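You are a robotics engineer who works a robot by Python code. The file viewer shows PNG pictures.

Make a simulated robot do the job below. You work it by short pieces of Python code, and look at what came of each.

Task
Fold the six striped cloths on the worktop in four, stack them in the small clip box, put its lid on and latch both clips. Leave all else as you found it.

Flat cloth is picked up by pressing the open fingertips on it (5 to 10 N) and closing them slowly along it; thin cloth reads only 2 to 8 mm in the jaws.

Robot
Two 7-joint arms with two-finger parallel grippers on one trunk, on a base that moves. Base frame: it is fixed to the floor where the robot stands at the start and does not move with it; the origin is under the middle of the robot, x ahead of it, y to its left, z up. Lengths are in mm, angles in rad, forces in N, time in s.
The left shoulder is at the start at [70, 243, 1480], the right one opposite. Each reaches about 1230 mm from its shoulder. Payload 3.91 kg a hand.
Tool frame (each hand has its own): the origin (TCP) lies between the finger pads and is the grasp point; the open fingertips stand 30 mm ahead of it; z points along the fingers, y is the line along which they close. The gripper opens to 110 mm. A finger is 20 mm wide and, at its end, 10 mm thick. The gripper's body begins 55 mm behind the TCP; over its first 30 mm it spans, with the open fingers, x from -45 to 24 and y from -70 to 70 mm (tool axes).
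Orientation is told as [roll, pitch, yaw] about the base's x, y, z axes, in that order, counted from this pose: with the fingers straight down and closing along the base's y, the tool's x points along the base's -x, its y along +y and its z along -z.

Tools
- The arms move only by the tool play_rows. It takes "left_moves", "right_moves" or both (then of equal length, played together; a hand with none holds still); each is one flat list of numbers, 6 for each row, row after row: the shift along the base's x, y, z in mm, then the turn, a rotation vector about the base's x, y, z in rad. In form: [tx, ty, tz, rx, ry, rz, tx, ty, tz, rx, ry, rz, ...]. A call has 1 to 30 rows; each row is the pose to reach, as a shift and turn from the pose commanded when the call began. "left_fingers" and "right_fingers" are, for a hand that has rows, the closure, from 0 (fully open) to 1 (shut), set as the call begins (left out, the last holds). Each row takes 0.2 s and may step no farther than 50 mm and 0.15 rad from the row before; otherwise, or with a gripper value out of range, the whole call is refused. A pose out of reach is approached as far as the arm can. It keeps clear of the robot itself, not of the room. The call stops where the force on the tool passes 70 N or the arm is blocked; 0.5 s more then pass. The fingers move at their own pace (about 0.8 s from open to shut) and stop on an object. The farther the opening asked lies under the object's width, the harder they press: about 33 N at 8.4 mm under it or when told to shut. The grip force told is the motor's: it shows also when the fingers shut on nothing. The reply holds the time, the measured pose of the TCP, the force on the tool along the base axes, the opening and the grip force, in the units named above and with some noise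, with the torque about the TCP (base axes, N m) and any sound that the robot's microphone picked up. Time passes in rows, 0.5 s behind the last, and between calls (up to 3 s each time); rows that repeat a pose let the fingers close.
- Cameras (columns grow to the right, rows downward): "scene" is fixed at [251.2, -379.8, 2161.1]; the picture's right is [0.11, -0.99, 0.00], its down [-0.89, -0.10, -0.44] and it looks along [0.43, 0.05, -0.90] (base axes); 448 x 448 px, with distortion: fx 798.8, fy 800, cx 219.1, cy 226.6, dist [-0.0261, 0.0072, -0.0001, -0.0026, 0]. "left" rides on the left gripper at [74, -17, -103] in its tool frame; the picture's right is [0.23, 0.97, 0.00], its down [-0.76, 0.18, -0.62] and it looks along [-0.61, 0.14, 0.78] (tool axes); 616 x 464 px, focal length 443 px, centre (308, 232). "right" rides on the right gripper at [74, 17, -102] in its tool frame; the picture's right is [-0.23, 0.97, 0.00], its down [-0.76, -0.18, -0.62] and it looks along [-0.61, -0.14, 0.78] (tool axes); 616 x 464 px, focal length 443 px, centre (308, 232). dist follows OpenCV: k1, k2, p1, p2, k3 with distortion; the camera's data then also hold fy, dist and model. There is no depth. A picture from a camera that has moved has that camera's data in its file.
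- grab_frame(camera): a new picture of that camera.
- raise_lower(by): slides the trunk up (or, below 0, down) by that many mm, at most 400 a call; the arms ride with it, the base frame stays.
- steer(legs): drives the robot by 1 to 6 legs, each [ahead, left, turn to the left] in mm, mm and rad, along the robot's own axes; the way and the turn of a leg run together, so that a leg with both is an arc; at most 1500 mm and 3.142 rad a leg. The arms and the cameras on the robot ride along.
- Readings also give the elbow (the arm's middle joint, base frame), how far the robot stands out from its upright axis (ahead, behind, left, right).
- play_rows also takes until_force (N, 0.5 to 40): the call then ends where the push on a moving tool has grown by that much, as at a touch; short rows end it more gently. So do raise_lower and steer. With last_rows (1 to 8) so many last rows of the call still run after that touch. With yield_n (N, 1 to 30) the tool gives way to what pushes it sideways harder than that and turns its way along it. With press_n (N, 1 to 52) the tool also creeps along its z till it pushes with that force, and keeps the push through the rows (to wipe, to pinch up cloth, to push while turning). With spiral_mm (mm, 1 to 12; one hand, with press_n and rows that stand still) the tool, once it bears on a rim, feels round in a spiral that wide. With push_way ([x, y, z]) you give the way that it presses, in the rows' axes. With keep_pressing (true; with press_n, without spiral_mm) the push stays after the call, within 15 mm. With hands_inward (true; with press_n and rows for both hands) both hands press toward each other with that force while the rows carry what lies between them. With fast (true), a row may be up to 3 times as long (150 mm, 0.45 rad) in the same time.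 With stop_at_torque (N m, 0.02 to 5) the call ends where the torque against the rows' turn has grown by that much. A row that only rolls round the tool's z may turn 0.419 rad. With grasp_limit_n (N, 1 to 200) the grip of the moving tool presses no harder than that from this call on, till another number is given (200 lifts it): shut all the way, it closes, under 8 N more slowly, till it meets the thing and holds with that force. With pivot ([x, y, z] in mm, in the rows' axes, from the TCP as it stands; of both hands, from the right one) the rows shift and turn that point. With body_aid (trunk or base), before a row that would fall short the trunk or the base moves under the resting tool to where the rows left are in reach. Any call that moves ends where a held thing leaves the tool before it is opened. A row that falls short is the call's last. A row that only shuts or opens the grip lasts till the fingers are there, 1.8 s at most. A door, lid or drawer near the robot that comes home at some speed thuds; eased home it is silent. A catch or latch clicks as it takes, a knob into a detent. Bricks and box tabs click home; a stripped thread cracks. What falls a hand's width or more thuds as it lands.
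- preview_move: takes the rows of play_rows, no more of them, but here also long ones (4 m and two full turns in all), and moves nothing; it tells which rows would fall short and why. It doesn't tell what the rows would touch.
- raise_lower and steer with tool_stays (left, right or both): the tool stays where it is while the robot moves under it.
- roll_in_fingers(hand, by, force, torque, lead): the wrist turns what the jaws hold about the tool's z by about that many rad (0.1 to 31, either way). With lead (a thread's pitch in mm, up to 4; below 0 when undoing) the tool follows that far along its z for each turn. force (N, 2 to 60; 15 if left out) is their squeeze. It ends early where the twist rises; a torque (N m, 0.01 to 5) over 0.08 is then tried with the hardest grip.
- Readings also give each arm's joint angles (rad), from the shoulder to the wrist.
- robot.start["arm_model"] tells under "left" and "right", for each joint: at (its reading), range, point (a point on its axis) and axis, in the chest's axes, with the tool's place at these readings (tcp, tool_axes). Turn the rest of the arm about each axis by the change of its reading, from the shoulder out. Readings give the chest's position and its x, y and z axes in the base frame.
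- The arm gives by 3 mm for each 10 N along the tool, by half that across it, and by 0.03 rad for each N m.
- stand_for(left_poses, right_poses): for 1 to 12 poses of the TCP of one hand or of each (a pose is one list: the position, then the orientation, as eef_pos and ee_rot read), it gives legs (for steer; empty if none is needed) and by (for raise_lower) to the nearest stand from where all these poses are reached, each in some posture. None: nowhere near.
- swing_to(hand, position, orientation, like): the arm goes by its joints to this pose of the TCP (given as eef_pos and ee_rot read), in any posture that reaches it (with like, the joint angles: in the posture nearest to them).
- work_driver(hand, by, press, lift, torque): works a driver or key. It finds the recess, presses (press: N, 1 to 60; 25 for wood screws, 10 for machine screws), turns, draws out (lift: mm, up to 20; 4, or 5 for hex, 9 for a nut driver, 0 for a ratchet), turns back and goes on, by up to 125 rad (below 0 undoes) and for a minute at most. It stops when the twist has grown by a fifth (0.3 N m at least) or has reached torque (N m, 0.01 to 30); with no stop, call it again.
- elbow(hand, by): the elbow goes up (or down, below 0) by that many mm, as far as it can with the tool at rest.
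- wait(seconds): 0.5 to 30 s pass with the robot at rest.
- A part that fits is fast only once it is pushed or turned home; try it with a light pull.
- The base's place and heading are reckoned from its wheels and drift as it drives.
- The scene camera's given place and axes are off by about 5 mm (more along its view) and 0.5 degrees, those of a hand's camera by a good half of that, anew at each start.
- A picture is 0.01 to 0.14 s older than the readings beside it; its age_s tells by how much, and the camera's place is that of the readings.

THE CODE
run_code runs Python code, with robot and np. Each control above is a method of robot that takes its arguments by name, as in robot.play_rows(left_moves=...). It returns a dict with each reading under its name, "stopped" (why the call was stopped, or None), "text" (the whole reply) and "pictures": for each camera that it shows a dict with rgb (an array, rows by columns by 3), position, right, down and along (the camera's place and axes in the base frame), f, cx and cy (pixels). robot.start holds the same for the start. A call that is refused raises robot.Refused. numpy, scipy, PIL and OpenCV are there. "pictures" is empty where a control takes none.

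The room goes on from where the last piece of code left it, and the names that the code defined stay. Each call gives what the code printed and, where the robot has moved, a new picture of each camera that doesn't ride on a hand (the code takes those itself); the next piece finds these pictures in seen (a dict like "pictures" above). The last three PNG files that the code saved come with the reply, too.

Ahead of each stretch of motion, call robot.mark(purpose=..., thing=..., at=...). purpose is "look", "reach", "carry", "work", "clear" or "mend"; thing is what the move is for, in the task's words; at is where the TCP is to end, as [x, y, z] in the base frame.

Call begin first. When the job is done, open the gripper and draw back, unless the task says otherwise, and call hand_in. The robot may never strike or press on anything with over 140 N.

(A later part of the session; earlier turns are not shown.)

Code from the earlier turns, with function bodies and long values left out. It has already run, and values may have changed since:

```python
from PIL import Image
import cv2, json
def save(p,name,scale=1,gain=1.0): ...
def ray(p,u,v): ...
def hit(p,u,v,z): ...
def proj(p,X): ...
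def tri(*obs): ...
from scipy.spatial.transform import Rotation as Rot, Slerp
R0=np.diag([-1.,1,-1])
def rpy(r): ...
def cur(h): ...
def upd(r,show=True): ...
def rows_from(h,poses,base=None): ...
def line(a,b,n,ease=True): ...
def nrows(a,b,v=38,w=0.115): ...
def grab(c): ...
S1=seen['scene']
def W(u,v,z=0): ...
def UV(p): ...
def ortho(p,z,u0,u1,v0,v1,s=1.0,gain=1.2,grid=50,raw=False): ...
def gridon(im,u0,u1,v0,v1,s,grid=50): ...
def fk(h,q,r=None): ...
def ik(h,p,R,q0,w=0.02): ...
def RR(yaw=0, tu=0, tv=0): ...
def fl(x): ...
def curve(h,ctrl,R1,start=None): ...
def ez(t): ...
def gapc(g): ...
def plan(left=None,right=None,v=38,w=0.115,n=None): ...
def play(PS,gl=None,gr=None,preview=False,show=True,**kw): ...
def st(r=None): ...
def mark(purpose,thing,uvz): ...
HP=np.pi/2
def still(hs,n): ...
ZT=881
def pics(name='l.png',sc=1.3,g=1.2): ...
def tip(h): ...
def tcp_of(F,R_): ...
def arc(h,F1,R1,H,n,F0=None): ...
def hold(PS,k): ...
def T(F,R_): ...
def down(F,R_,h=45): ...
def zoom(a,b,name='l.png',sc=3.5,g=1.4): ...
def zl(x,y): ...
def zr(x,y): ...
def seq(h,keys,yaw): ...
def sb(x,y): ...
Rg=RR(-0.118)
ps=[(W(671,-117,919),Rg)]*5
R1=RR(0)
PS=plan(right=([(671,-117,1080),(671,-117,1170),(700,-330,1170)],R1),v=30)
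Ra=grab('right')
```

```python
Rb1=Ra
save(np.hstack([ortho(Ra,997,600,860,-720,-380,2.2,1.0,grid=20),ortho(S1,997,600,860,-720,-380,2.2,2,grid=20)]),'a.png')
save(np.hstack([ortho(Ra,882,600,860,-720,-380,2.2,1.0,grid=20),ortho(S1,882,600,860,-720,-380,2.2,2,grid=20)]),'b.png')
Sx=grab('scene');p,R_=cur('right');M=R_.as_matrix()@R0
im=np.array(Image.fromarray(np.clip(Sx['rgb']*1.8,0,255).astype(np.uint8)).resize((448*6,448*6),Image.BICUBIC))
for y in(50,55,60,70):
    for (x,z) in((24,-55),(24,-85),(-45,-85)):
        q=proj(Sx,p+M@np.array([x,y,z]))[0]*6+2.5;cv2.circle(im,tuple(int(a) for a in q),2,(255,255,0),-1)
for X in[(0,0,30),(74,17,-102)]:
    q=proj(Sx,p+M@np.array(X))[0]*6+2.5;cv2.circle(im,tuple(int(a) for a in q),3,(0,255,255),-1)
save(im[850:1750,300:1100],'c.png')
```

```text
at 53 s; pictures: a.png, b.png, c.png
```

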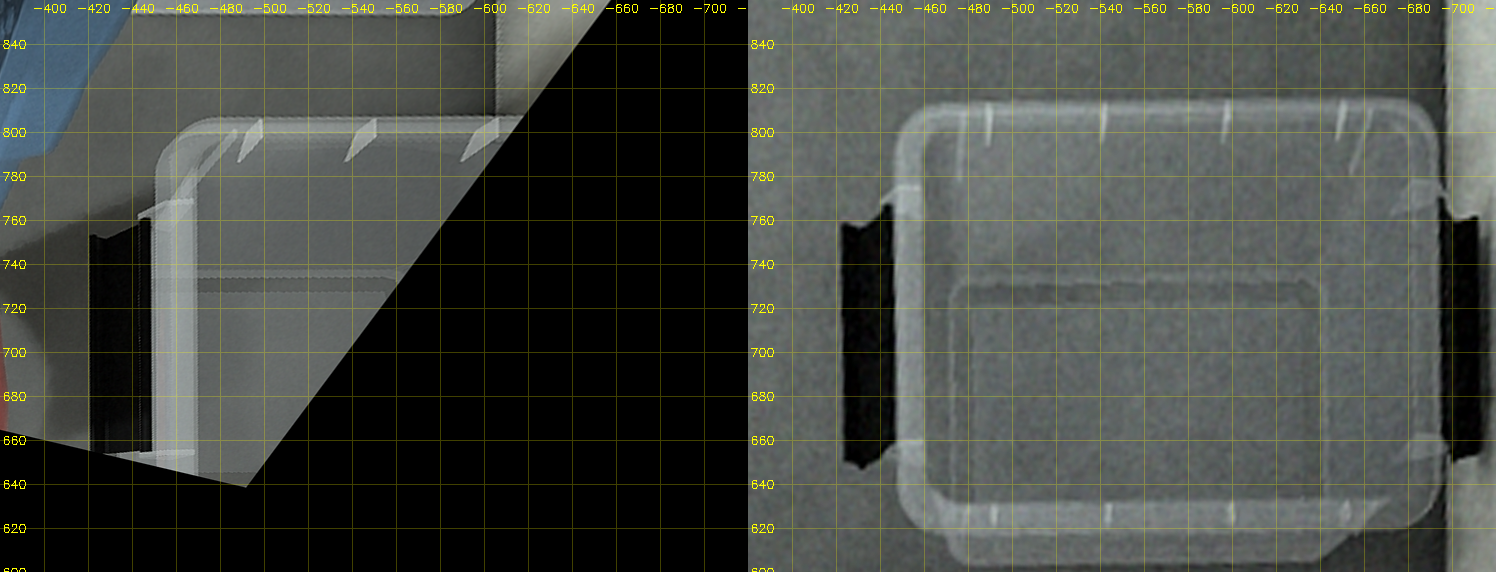

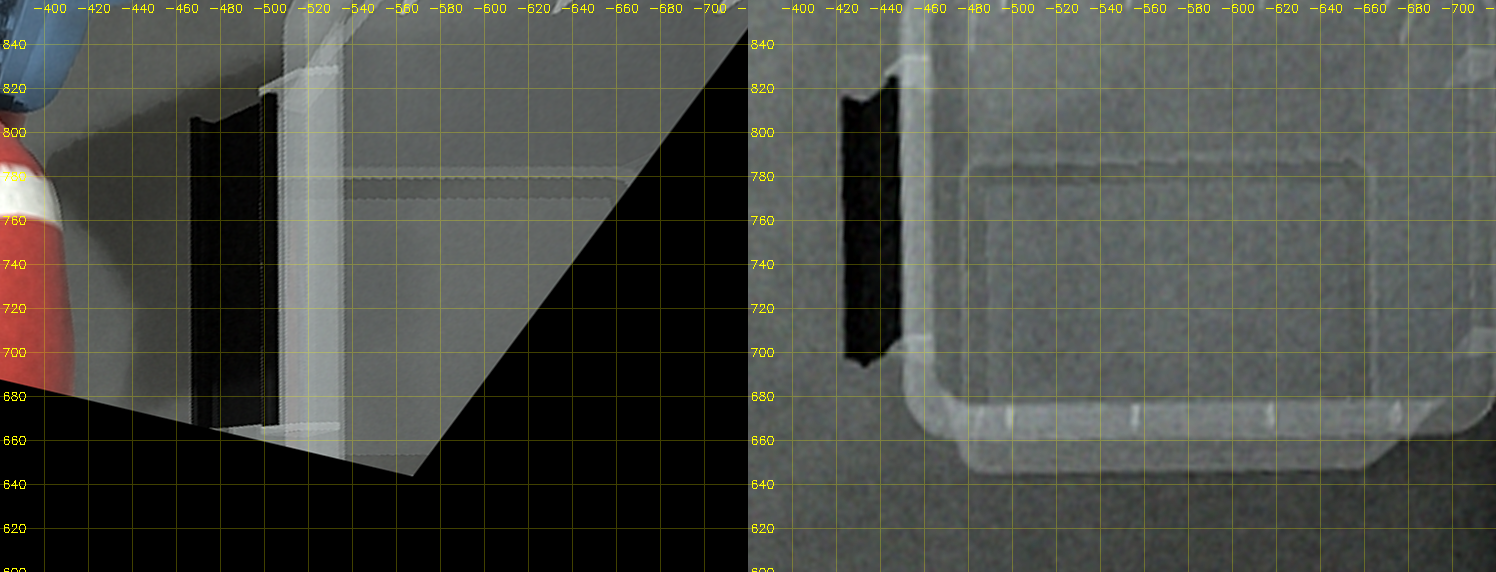

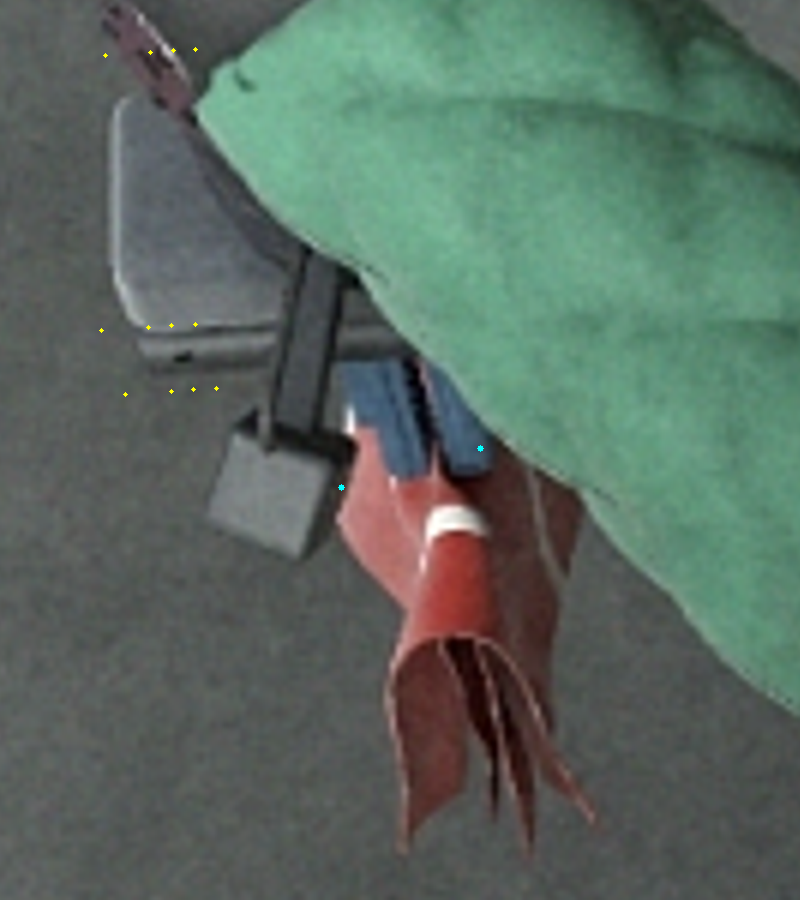

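```python
from scipy.interpolate import PchipInterpolator
def thru(h,keys,start=None):
    """keys: (tip uvz, R, step in mm per row). Smooth path of the fingertip point; returns f(s in 0..1) and rows needed"""
    F0=tip(h);r0=cur(h)[1]
    Fs=np.array([F0]+[k[0] for k in keys],float);Rs=[r0]+[k[1] for k in keys]
    t=[0.]
    for i,k in enumerate(keys):
        t.append(t[-1]+max(np.linalg.norm(Fs[i+1]-Fs[i])/k[2],(Rs[i+1]*Rs[i].inv()).magnitude()/0.11,0.3))
    t=np.array(t);I=PchipInterpolator(t,Fs);Sl=Slerp(t,Rot.concatenate(Rs))
    def f(s):
        R_=Sl(min(s*t[-1],t[-1]));return tcp_of(I(s*t[-1]),R_),R_
    return f,t[-1]
def path(left=None,right=None,e=0.25):
    C={h:thru(h,k) for h,k in(('left',left),('right',right)) if k is not None}
    n=int(np.ceil(max(c[1] for c in C.values())))
    while True:
        PS={h:[c[0]((1-e)*i/n+e*(3*(i/n)**2-2*(i/n)**3)) for i in range(1,n+1)] for h,c in C.items()}
        ok=True
        for h,ps in PS.items():
            q=[cur(h)]+ps
            for a,b in zip(q,q[1:]):
                if np.linalg.norm(a[0]-b[0])>48.5 or (b[1]*a[1].inv()).magnitude()>0.145: ok=False
        if ok: return PS
        n+=1
BU,BV,BZ=711,-579,883
def bx(lat,h,du=0): return (BU+du,BV+lat,BZ+h)
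R1=RR(0)
keys=[(bx(125,250),R1,36),(bx(80,222),R1,30),(bx(76,140),R1,28),(bx(70,110),R1,20),(bx(45,103),R1,18),(bx(15,88),R1,18),(bx(-10,68),R1,18),(bx(-28,45),R1,16)]
PS=path(right=keys);print(len(PS['right']))
if 'every row' in play(PS,preview=True):
    mark('carry','red striped cloth into the small clip box',UV(PS['right'][-1][0]))
    r=play(PS)
    Ra=grab('right');save(Ra,'r.png',2,1.1)
    save(grab('scene')['rgb'][130:380,148:448],'s.png',4,1.8)
```

```text
17
every row is in reach
t=57.3 stop=None
  left uvz [ 741.4  319.2 1149.8] rot [0.0, 0.003, -1.569] F [ 0.1 -0.   0.2] gap 69.8 gf 0.1 elb [ 574.  795. 1296.]
  right uvz [ 711.1 -606.8  957. ] rot [0.0, 0.0, -0.004] F [0.  0.2 0.1] gap 3.6 gf 32.4 elb [ 261. -597. 1388.]
at 57 s; pictures: scene, r.png, s.png
```

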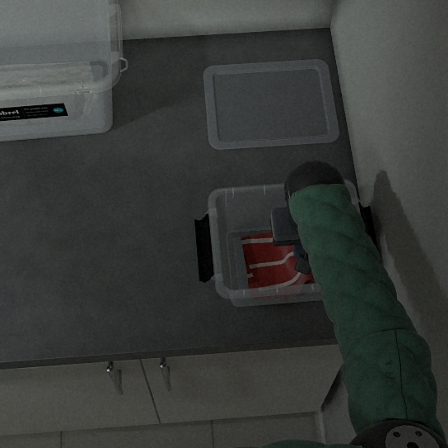

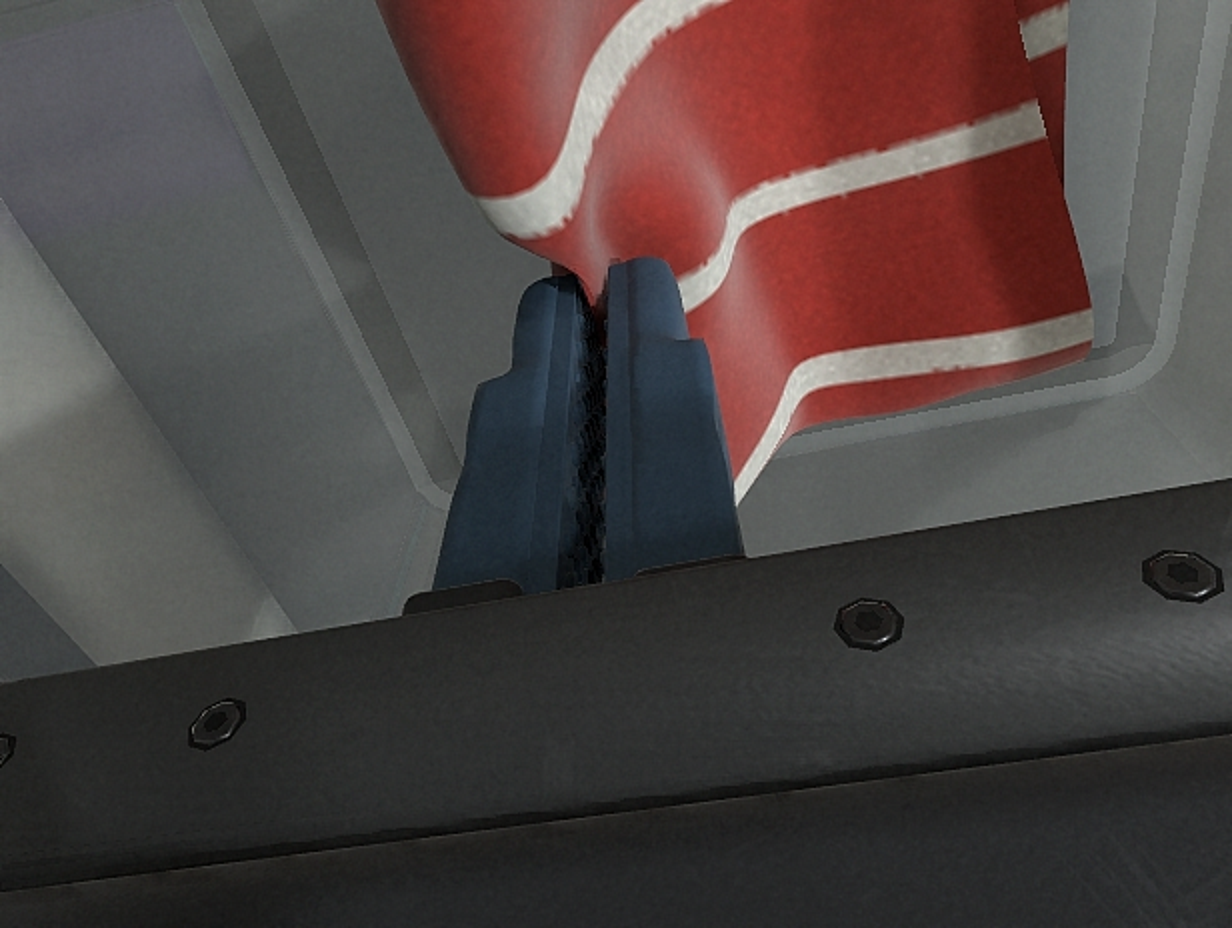

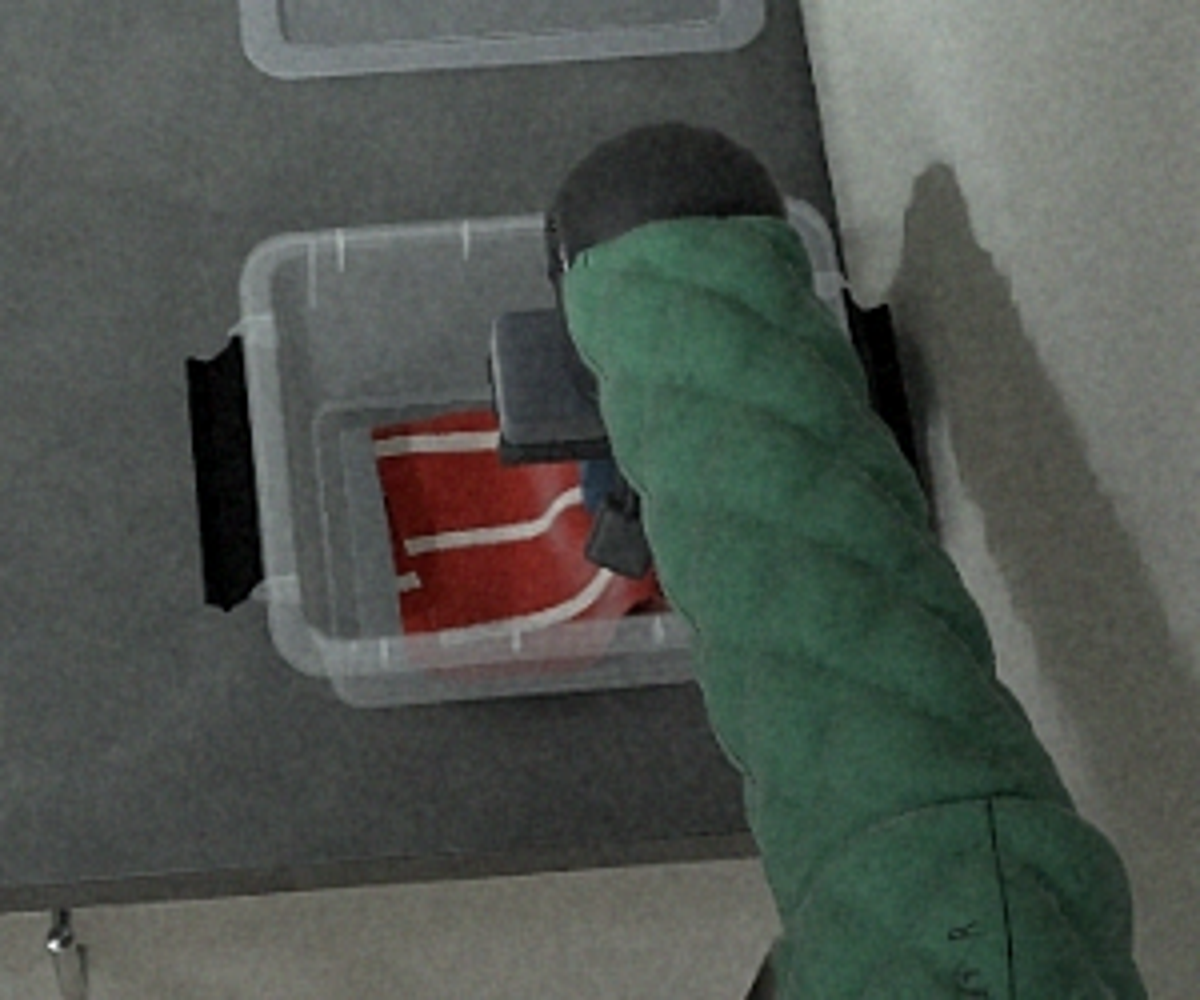

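```python
PS=path(right=[(bx(-43,38),R1,8)]);r=play(PS,show=False)
PS=hold(path(right=[(bx(-46,60),R1,15),(bx(-35,150),R1,35),(bx(10,230,-20),R1,38)]),2)
mark('clear','red striped cloth',UV(PS['right'][-1][0]))
r=play(PS,gr=60)
Ra=grab('right');save(Ra,'r.png',2,1.1)
save(ortho(Ra,890,600,860,-720,-420,3,1.0,grid=20),'a.png')
```

```text
t=61.8 stop=None
  left uvz [ 741.   320.  1149.6] rot [-0.002, -0.003, -1.569] F [ 0.1 -0.2  0. ] gap 69.8 gf 0.0 elb [ 573.  796. 1296.]
  right uvz [ 690.6 -567.3 1144. ] rot [-0.005, 0.007, -0.004] F [-0.1  0.   0.1] gap 60.2 gf 0.1 elb [ 252. -595. 1592.]
at 62 s; pictures: scene, r.png, a.png
```

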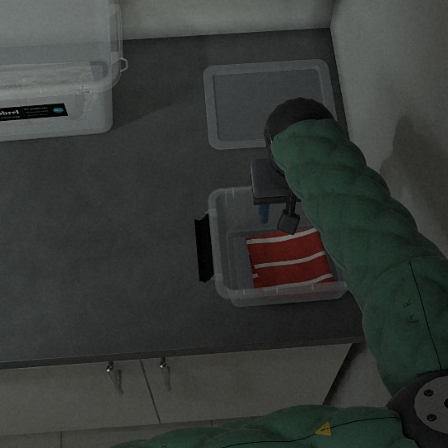

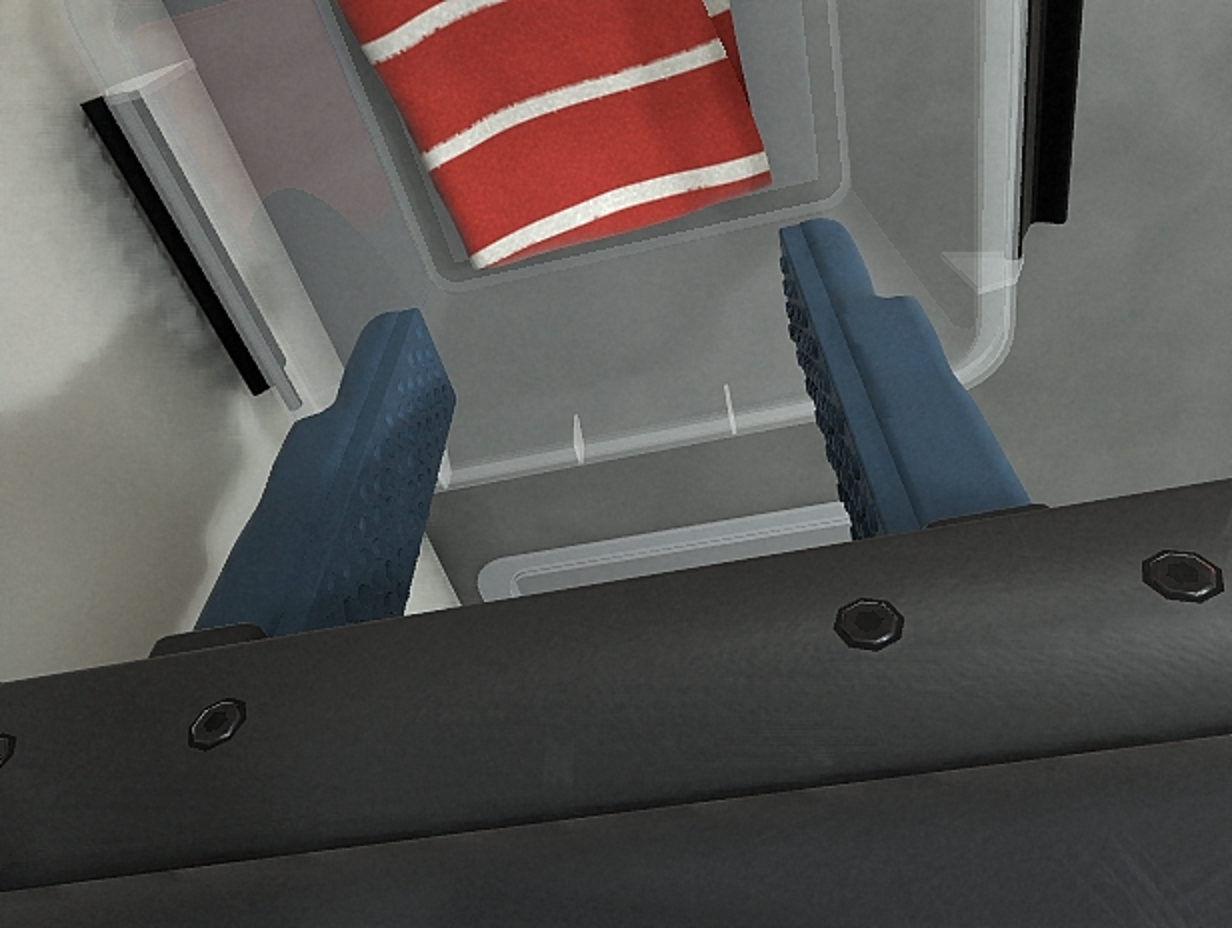

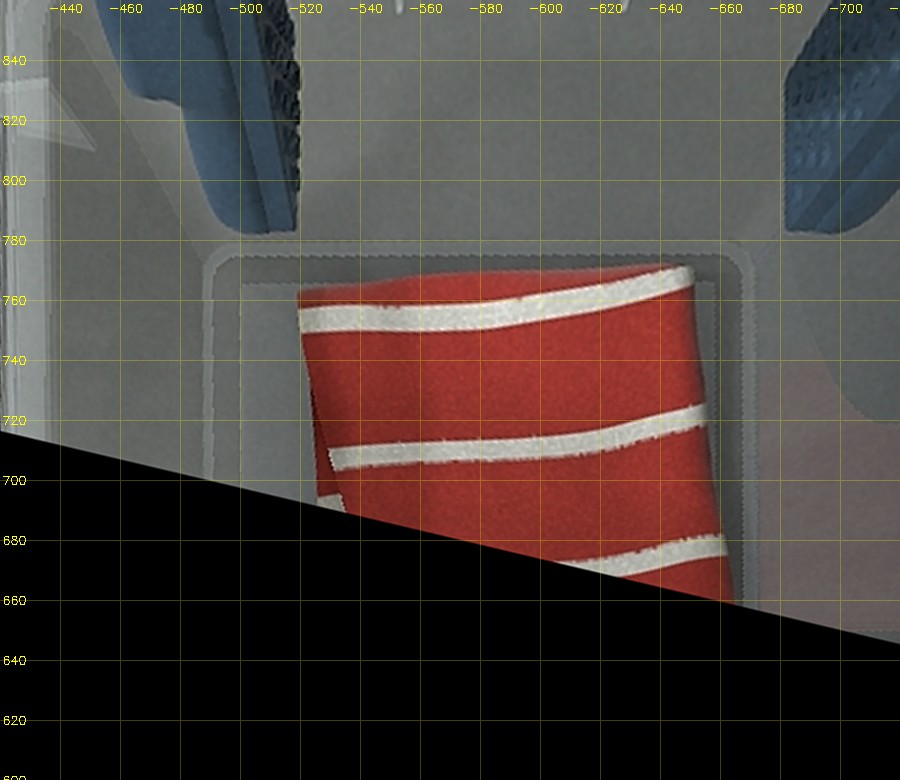

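```python
RL=RR(-HP);RRt=RR(HP)
PS=plan(left=down((742.5,279,889),RL,120),right=([(700,-300,1180),(734,69,1100),T((734.5,69,889),RRt)],RRt),v=40)
if 'every row' in play(PS,preview=True):
    mark('reach','purple striped cloth, ends of the middle line',UV(PS['right'][-1][0]))
    r=play(PS,gl=32,gr=32)
    La,Ra=pics()
    save(grab('scene')['rgb'][165:320,185:395],'s.png',6,2)
    save(np.hstack([ortho(La,ZT,640,840,200,360,4,grid=20),ortho(Ra,ZT,640,840,-10,150,4,1.0,grid=20)]),'a.png')
```

```text
every row is in reach
t=66.6 stop=None
  left uvz [742.4 279.  919.1] rot [0.002, 0.002, -1.569] F [-0.1 -0.2  0. ] gap 32.2 gf 0.0 elb [ 559.  741. 1195.]
  right uvz [735.3  68.1 918.7] rot [0.003, -0.009, 1.571] F [-0.2  0.2  0.3] gap 33.6 gf 0.0 elb [ 472. -364. 1104.]
at 67 s; pictures: scene, l.png, s.png, a.png
```

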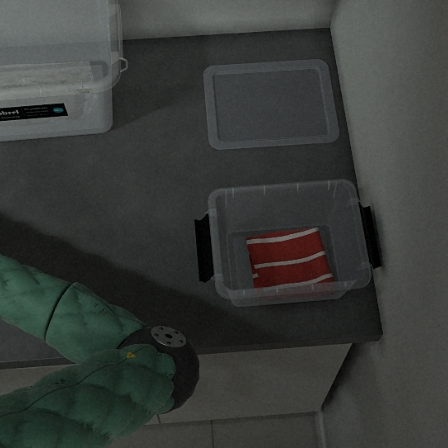

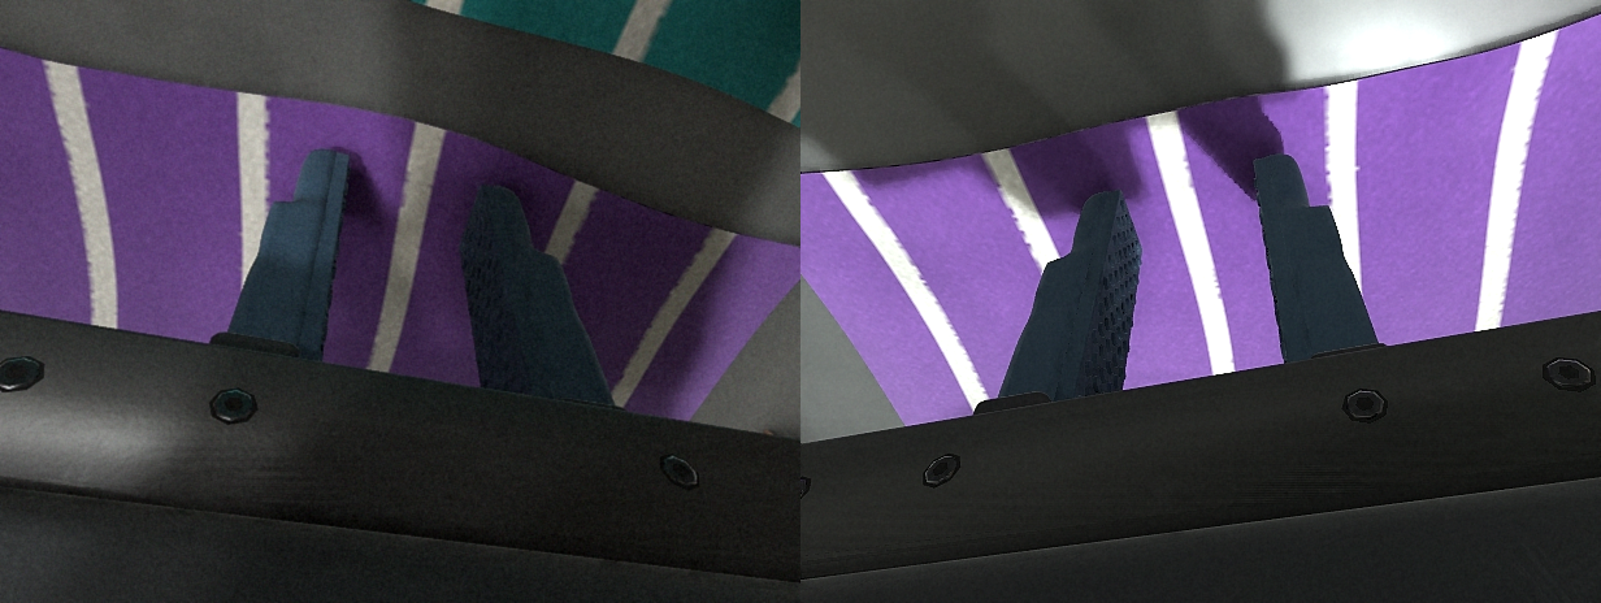

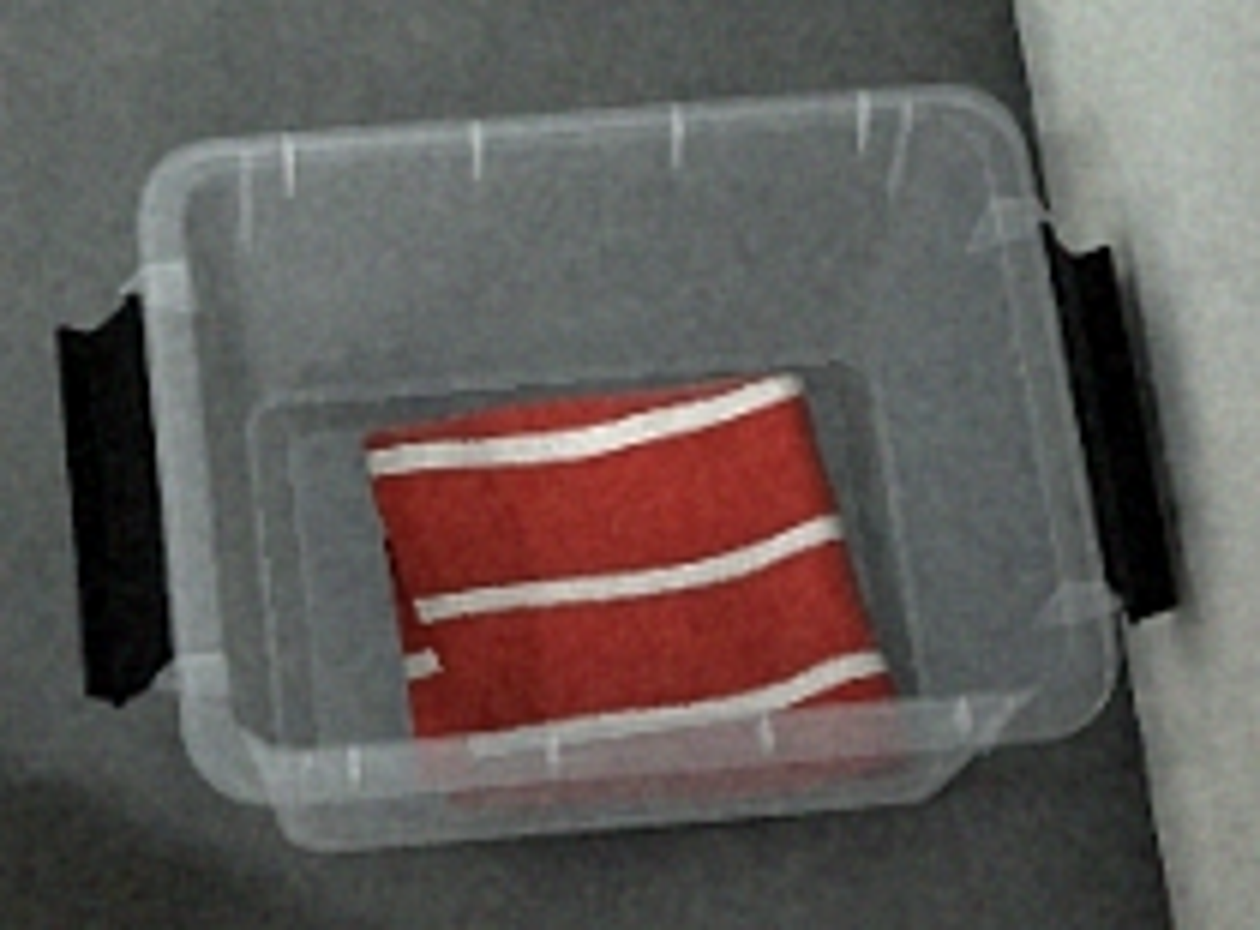

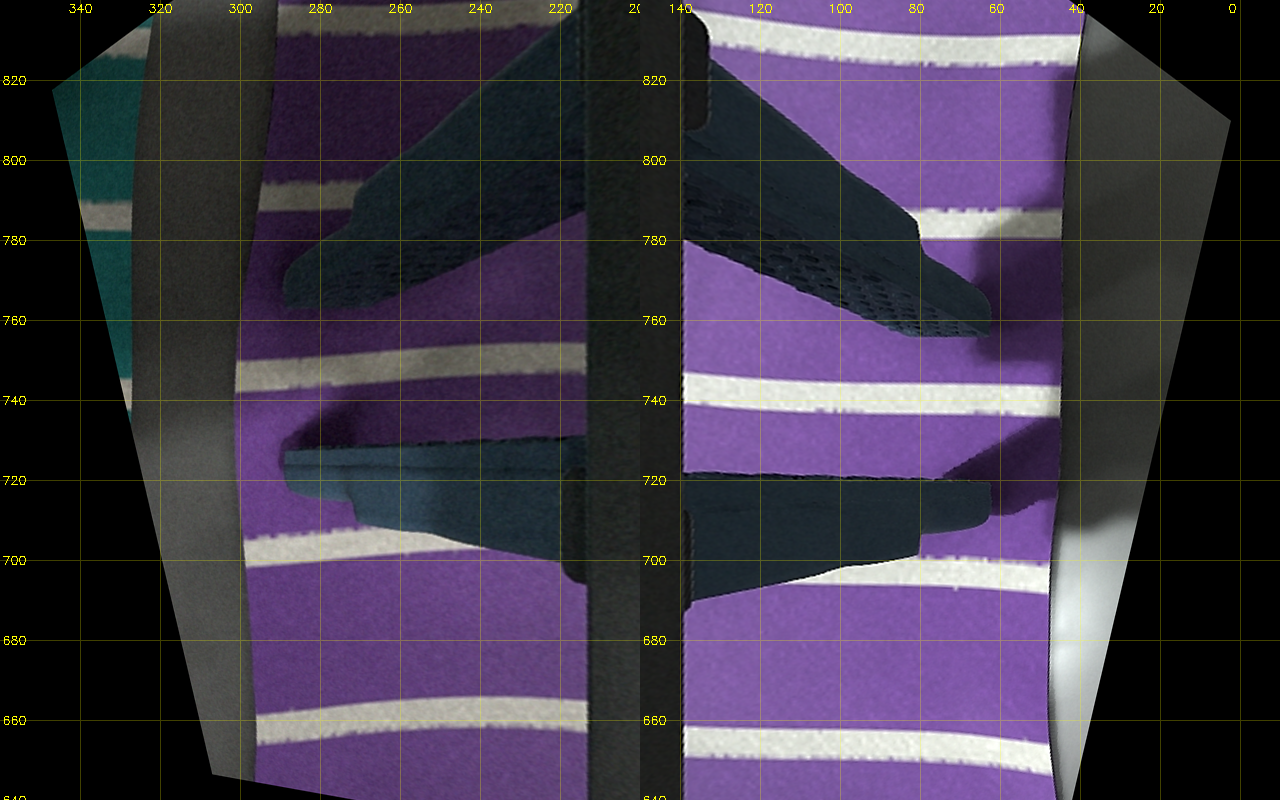

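```python
def pinch(hs,N=7,dz=-3,tgt=None):
    PS={h:[((cur(h)[0]+[0,0,dz]) if tgt is None or h not in tgt else W(*tgt[h]),cur(h)[1])]*4 for h in hs}
    r=play(PS,press_n=N,show=False)
    f=[r[h+'_wrist_force'][2] for h in hs]
    if min(f)<N*0.6:
        r=play(still(hs,3),press_n=N,show=False);f=[r[h+'_wrist_force'][2] for h in hs]
    print('press',f)
    kw={}
    if 'left' in hs:kw['gl']=0
    if 'right' in hs:kw['gr']=0
    return play(still(hs,3),press_n=N,grasp_limit_n=25,**kw)
mark('work','purple striped cloth, pinch the middle line',(735,68,911))
r=pinch(('left','right'))
def fold_keys(h,u0,v0,uend,v1=None,lean=0.6):
    yaw=-HP if h=='left' else HP
    v1=v0 if v1 is None else v1
    K=[(u0+4,v0,45,0,22),((u0+uend+148)/2,(v0+v1)/2,100,0,26),(uend+148,v1,127,0,22),(uend+118,v1,108,-.1,18),(uend+83,v1,98,-.3,20),(uend+48,v1,78,-.55,20),(uend+18,v1,48,-.8,20),(uend,v1,20,-1,16)]
    return [((u,v,880+hh),RR(yaw,tu=t*lean),s) for u,v,hh,t,s in K]
if min(r['left_finger_gap'],r['right_finger_gap'])>1.7:
    l,rr=tip('left'),tip('right')
    PS=path(left=fold_keys('left',l[0],l[1],656),right=fold_keys('right',rr[0],rr[1],648));print(len(PS['left']))
    if 'every row' in play(PS,preview=True):
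        mark('work','purple striped cloth, first fold',UV(PS['right'][-1][0]))
        r=play(PS)
La,Ra=pics()
```

```text
press [8.6, 9.1]
t=69.8 stop=None
  left uvz [743.2 278.4 911.4] rot [0.0, 0.004, -1.569] F [-0.9 -0.3  8.1] gap 2.2 gf 32.7 elb [ 558.  738. 1191.]
  right uvz [735.3  68.5 911.6] rot [0.0, -0.007, 1.573] F [-0.4  1.3  6.3] gap 2.0 gf 33.1 elb [ 471. -363. 1102.]
17
every row is in reach
t=73.7 stop=None
  left uvz [637.9 278.7 922.2] rot [0.604, -0.003, -1.574] F [ 0.1 -0.7 -0.1] gap 2.2 gf 32.7 elb [ 488.  772. 1162.]
  right uvz [630.8  68.2 922.4] rot [-0.597, 0.002, 1.571] F [ 0.2 -0.4  0.2] gap 2.0 gf 33.1 elb [ 381. -412. 1097.]
at 74 s; pictures: scene, l.png
```

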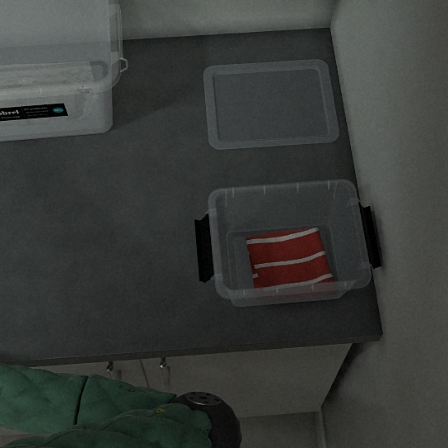

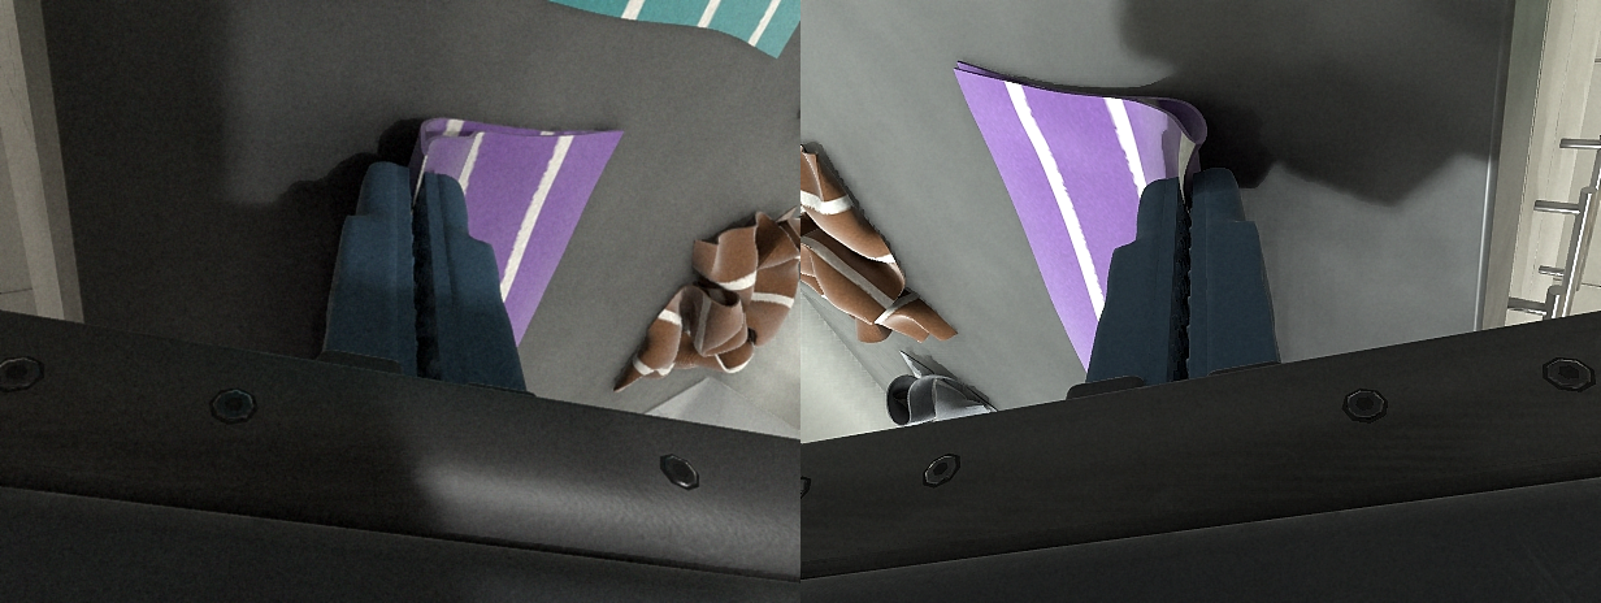

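```python
cl=UV(hit(La,624/1.3,131/1.3,883));cr=UV(hit(Ra,956/1.3-616,66/1.3,883));print(cl,cr)
def strip_center(cl,cr):
    d=(cl-cr)[:2];yaw=-np.arctan2(d[0],d[1]);n=np.array([np.cos(yaw),np.sin(yaw)])
    return (cl+cr)[:2]/2-60*n,yaw
c,yw=strip_center(cl,cr);print(c,yw)
def rel_keys(h):
    u,v,z=tip(h);y=-HP if h=='left' else HP
    return [((u-14,v,z),RR(y,tu=-.55),10),((u-30,v,z+12),RR(y,tu=-.45),16)]
l,rr=tip('left'),tip('right')
PS=hold(path(left=rel_keys('left')+[((l[0]-20,l[1]+40,980),RR(-HP,tu=-.2),30),((740,595,1120),RR(-HP),30)],
        right=rel_keys('right')+[((rr[0]-20,rr[1]+10,970),RR(HP-0.45,tu=-.2),30),((c[0]-10,c[1]-25,985),RR(yw+0.45),30),((c[0],c[1],935),RR(yw),25)]),2)
print(len(PS['left']))
if 'every row' in play(PS,preview=True):
    mark('reach','purple striped cloth, middle of the strip',UV(PS['right'][-1][0]))
    r=play(PS,gl=24,gr=24)
    La,Ra=pics();Lt=La
    save(np.hstack([ortho(La,ZT,560,900,280,640,2),ortho(Ra,883,560,900,0,360,2,1.0)]),'a.png')
```

```text
[765.4 289.8 883. ] [752.3  34.8 883. ]
[698.9 165.4] -0.05158660393263437
21
every row is in reach
t=79.3 stop=None
  left uvz [ 740.3  595.2 1150. ] rot [0.002, -0.002, -1.576] F [ 0.1 -0.2  0.1] gap 24.4 gf 0.0 elb [ 375.  938. 1408.]
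  right uvz [698.6 165.7 964.8] rot [-0.004, 0.0, -0.052] F [-0.2  0.4  0.3] gap 24.0 gf 0.0 elb [ 496. -289. 1069.]
at 79 s; pictures: scene, l.png, a.png
```

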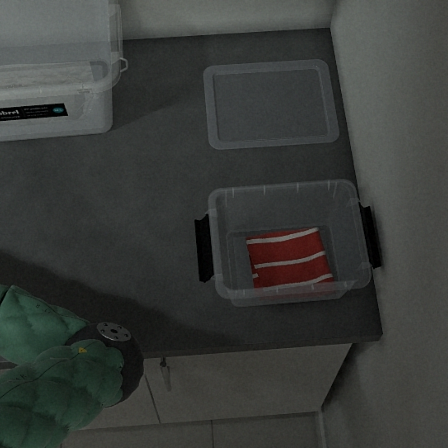

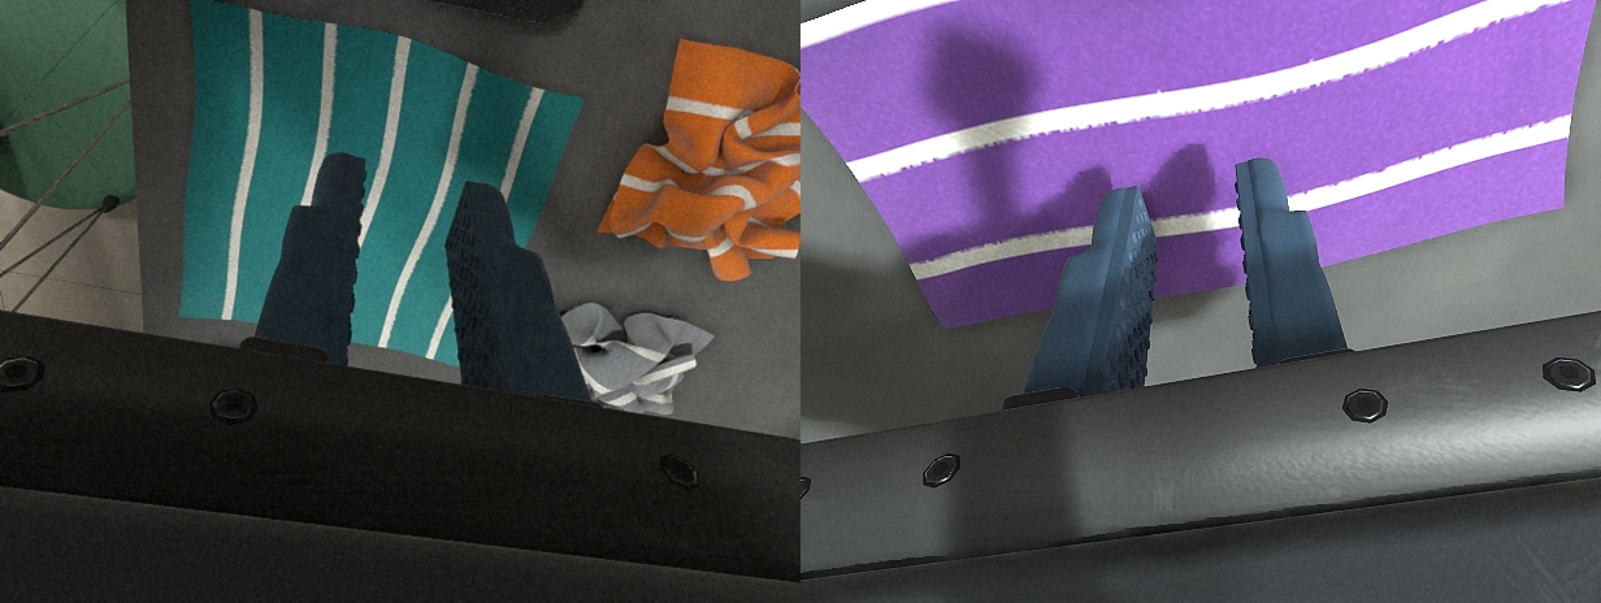

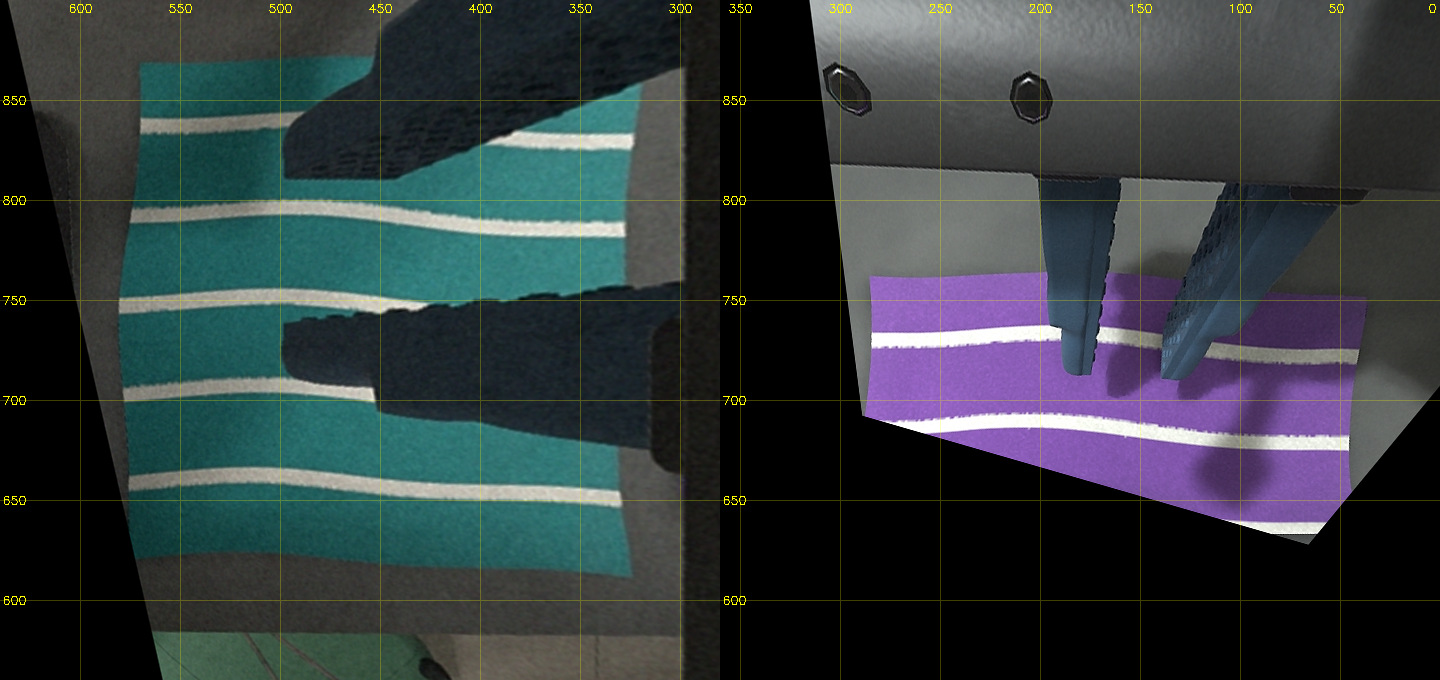

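```python
Rg=RR(-0.045)
mark('work','purple striped cloth, pinch the middle of the strip',(701,165,912))
r=play(plan(right=([T((701,165,890),Rg)],Rg),n=3),gr=40,show=False)
r=pinch(('right',),N=8)
Ra=grab('right');save(Ra,'r.png',1.5,1.0)
if r['right_finger_gap']>3.0:
    PS=plan(right=([(701,165,1100),(701,165,1175),(701,-50,1175),(705,-330,1170)],RR(0)),v=36)
    mark('work','purple striped cloth, second fold by lifting its middle',UV(PS['right'][-1][0]))
    r=play(PS)
    Ra=grab('right');save(Ra,'r2.png',1.5,1.0)
    save(grab('scene')['rgb'][160:330,40:240],'s.png',5,1.8)
```

```text
press [7.3]
t=83.4 stop=None
  left uvz [ 740.5  595.  1150. ] rot [0.002, -0.002, -1.576] F [-0.1 -0.3  0.1] gap 24.4 gf 0.0 elb [ 375.  938. 1408.]
  right uvz [701.6 165.2 912.1] rot [-0.0, -0.002, -0.045] F [ 1.2 -0.3  8.4] gap 3.6 gf 32.2 elb [ 481. -288. 1059.]
t=88.2 stop=None
  left uvz [ 740.5  593.1 1150.3] rot [0.002, 0.0, -1.576] F [ 0.1 -0.2  0.1] gap 24.4 gf 0.1 elb [ 375.  938. 1408.]
  right uvz [ 704.2 -330.9 1167.3] rot [0.003, 0.002, -0.002] F [ 0.   0.2 -0.1] gap 3.6 gf 32.2 elb [ 285. -603. 1451.]
at 89 s; pictures: scene, r.png, r2.png, s.png
```

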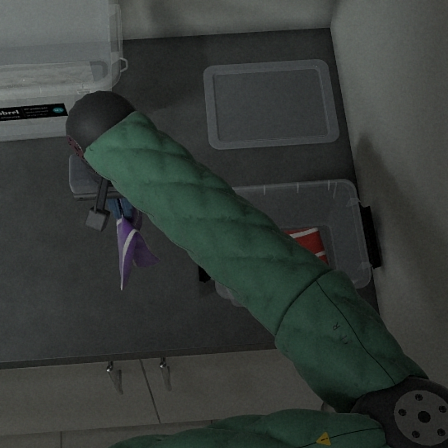

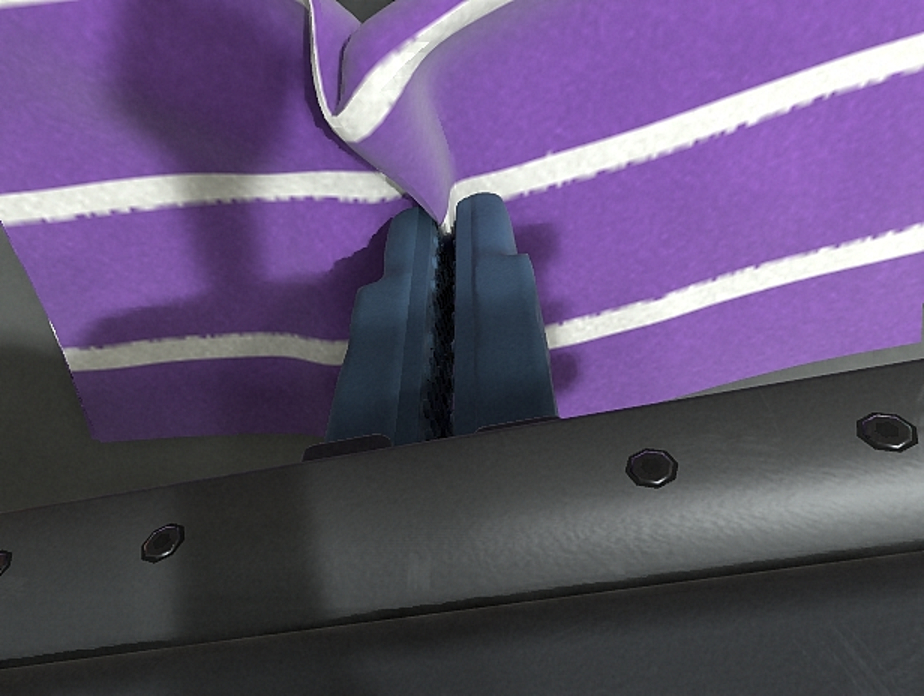

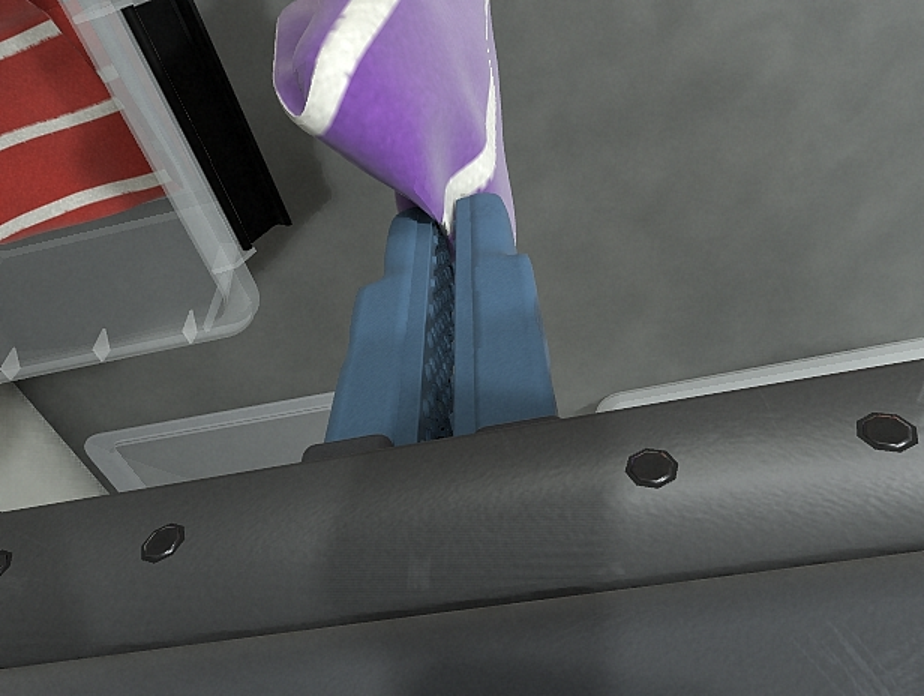

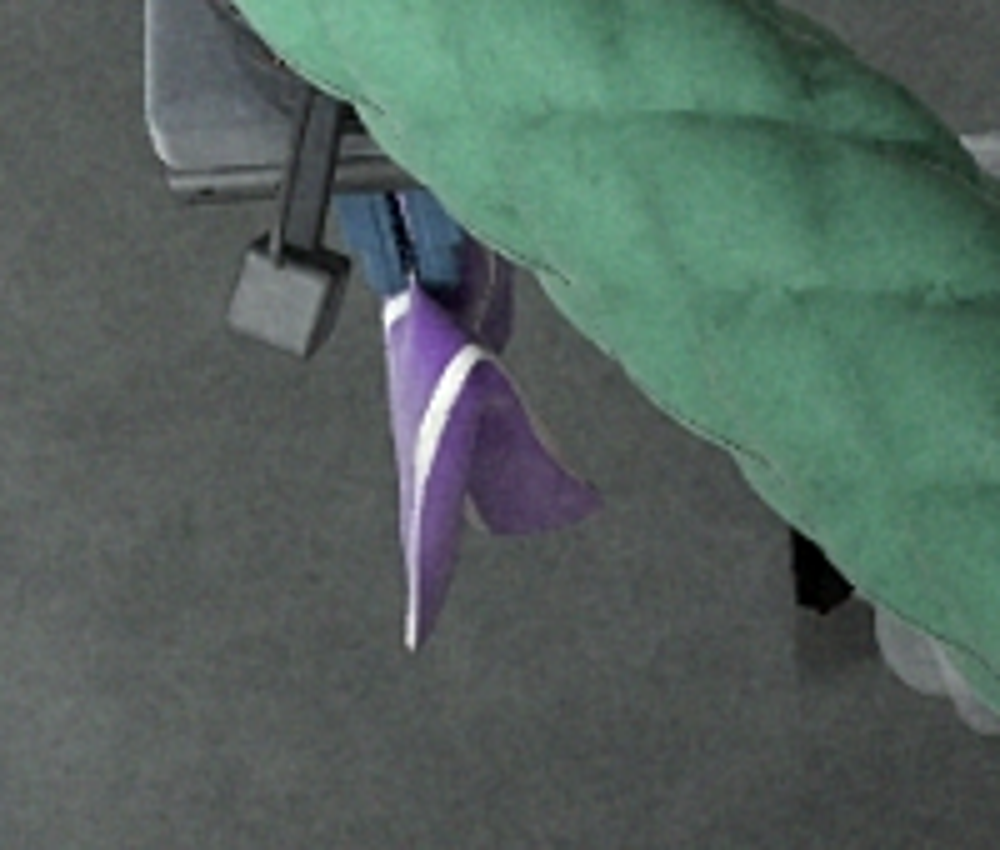

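```python
def Rl(l): return RR(0,tv=l)
keys=[(bx(60,262),Rl(0.05),38),(bx(-40,245),Rl(0.12),30),(bx(-58,200),Rl(0.15),26),(bx(-62,150),Rl(0.15),26),(bx(-58,120),Rl(0.15),18),(bx(-35,110),Rl(.15),18),(bx(-5,94),Rl(.12),18),(bx(22,72),Rl(.07),18),(bx(42,44),Rl(0),15)]
PS=path(right=keys);print(len(PS['right']))
if 'every row' in play(PS,preview=True):
    mark('carry','purple striped cloth into the small clip box',UV(PS['right'][-1][0]))
    r=play(PS)
    Ra=grab('right');save(Ra,'r.png',2,1.1)
    save(grab('scene')['rgb'][165:320,185:395],'s.png',5,2)
```

```text
22
every row is in reach
t=94.1 stop=None
  left uvz [ 740.5  592.5 1150.5] rot [0.002, 0.0, -1.576] F [ 0.2 -0.   0.1] gap 24.4 gf 0.1 elb [ 375.  938. 1410.]
  right uvz [ 710.7 -536.5  956.3] rot [0.0, 0.0, -0.002] F [-0.2  0.   0.3] gap 3.6 gf 31.9 elb [ 287. -599. 1420.]
at 94 s; pictures: scene, r.png, s.png
```

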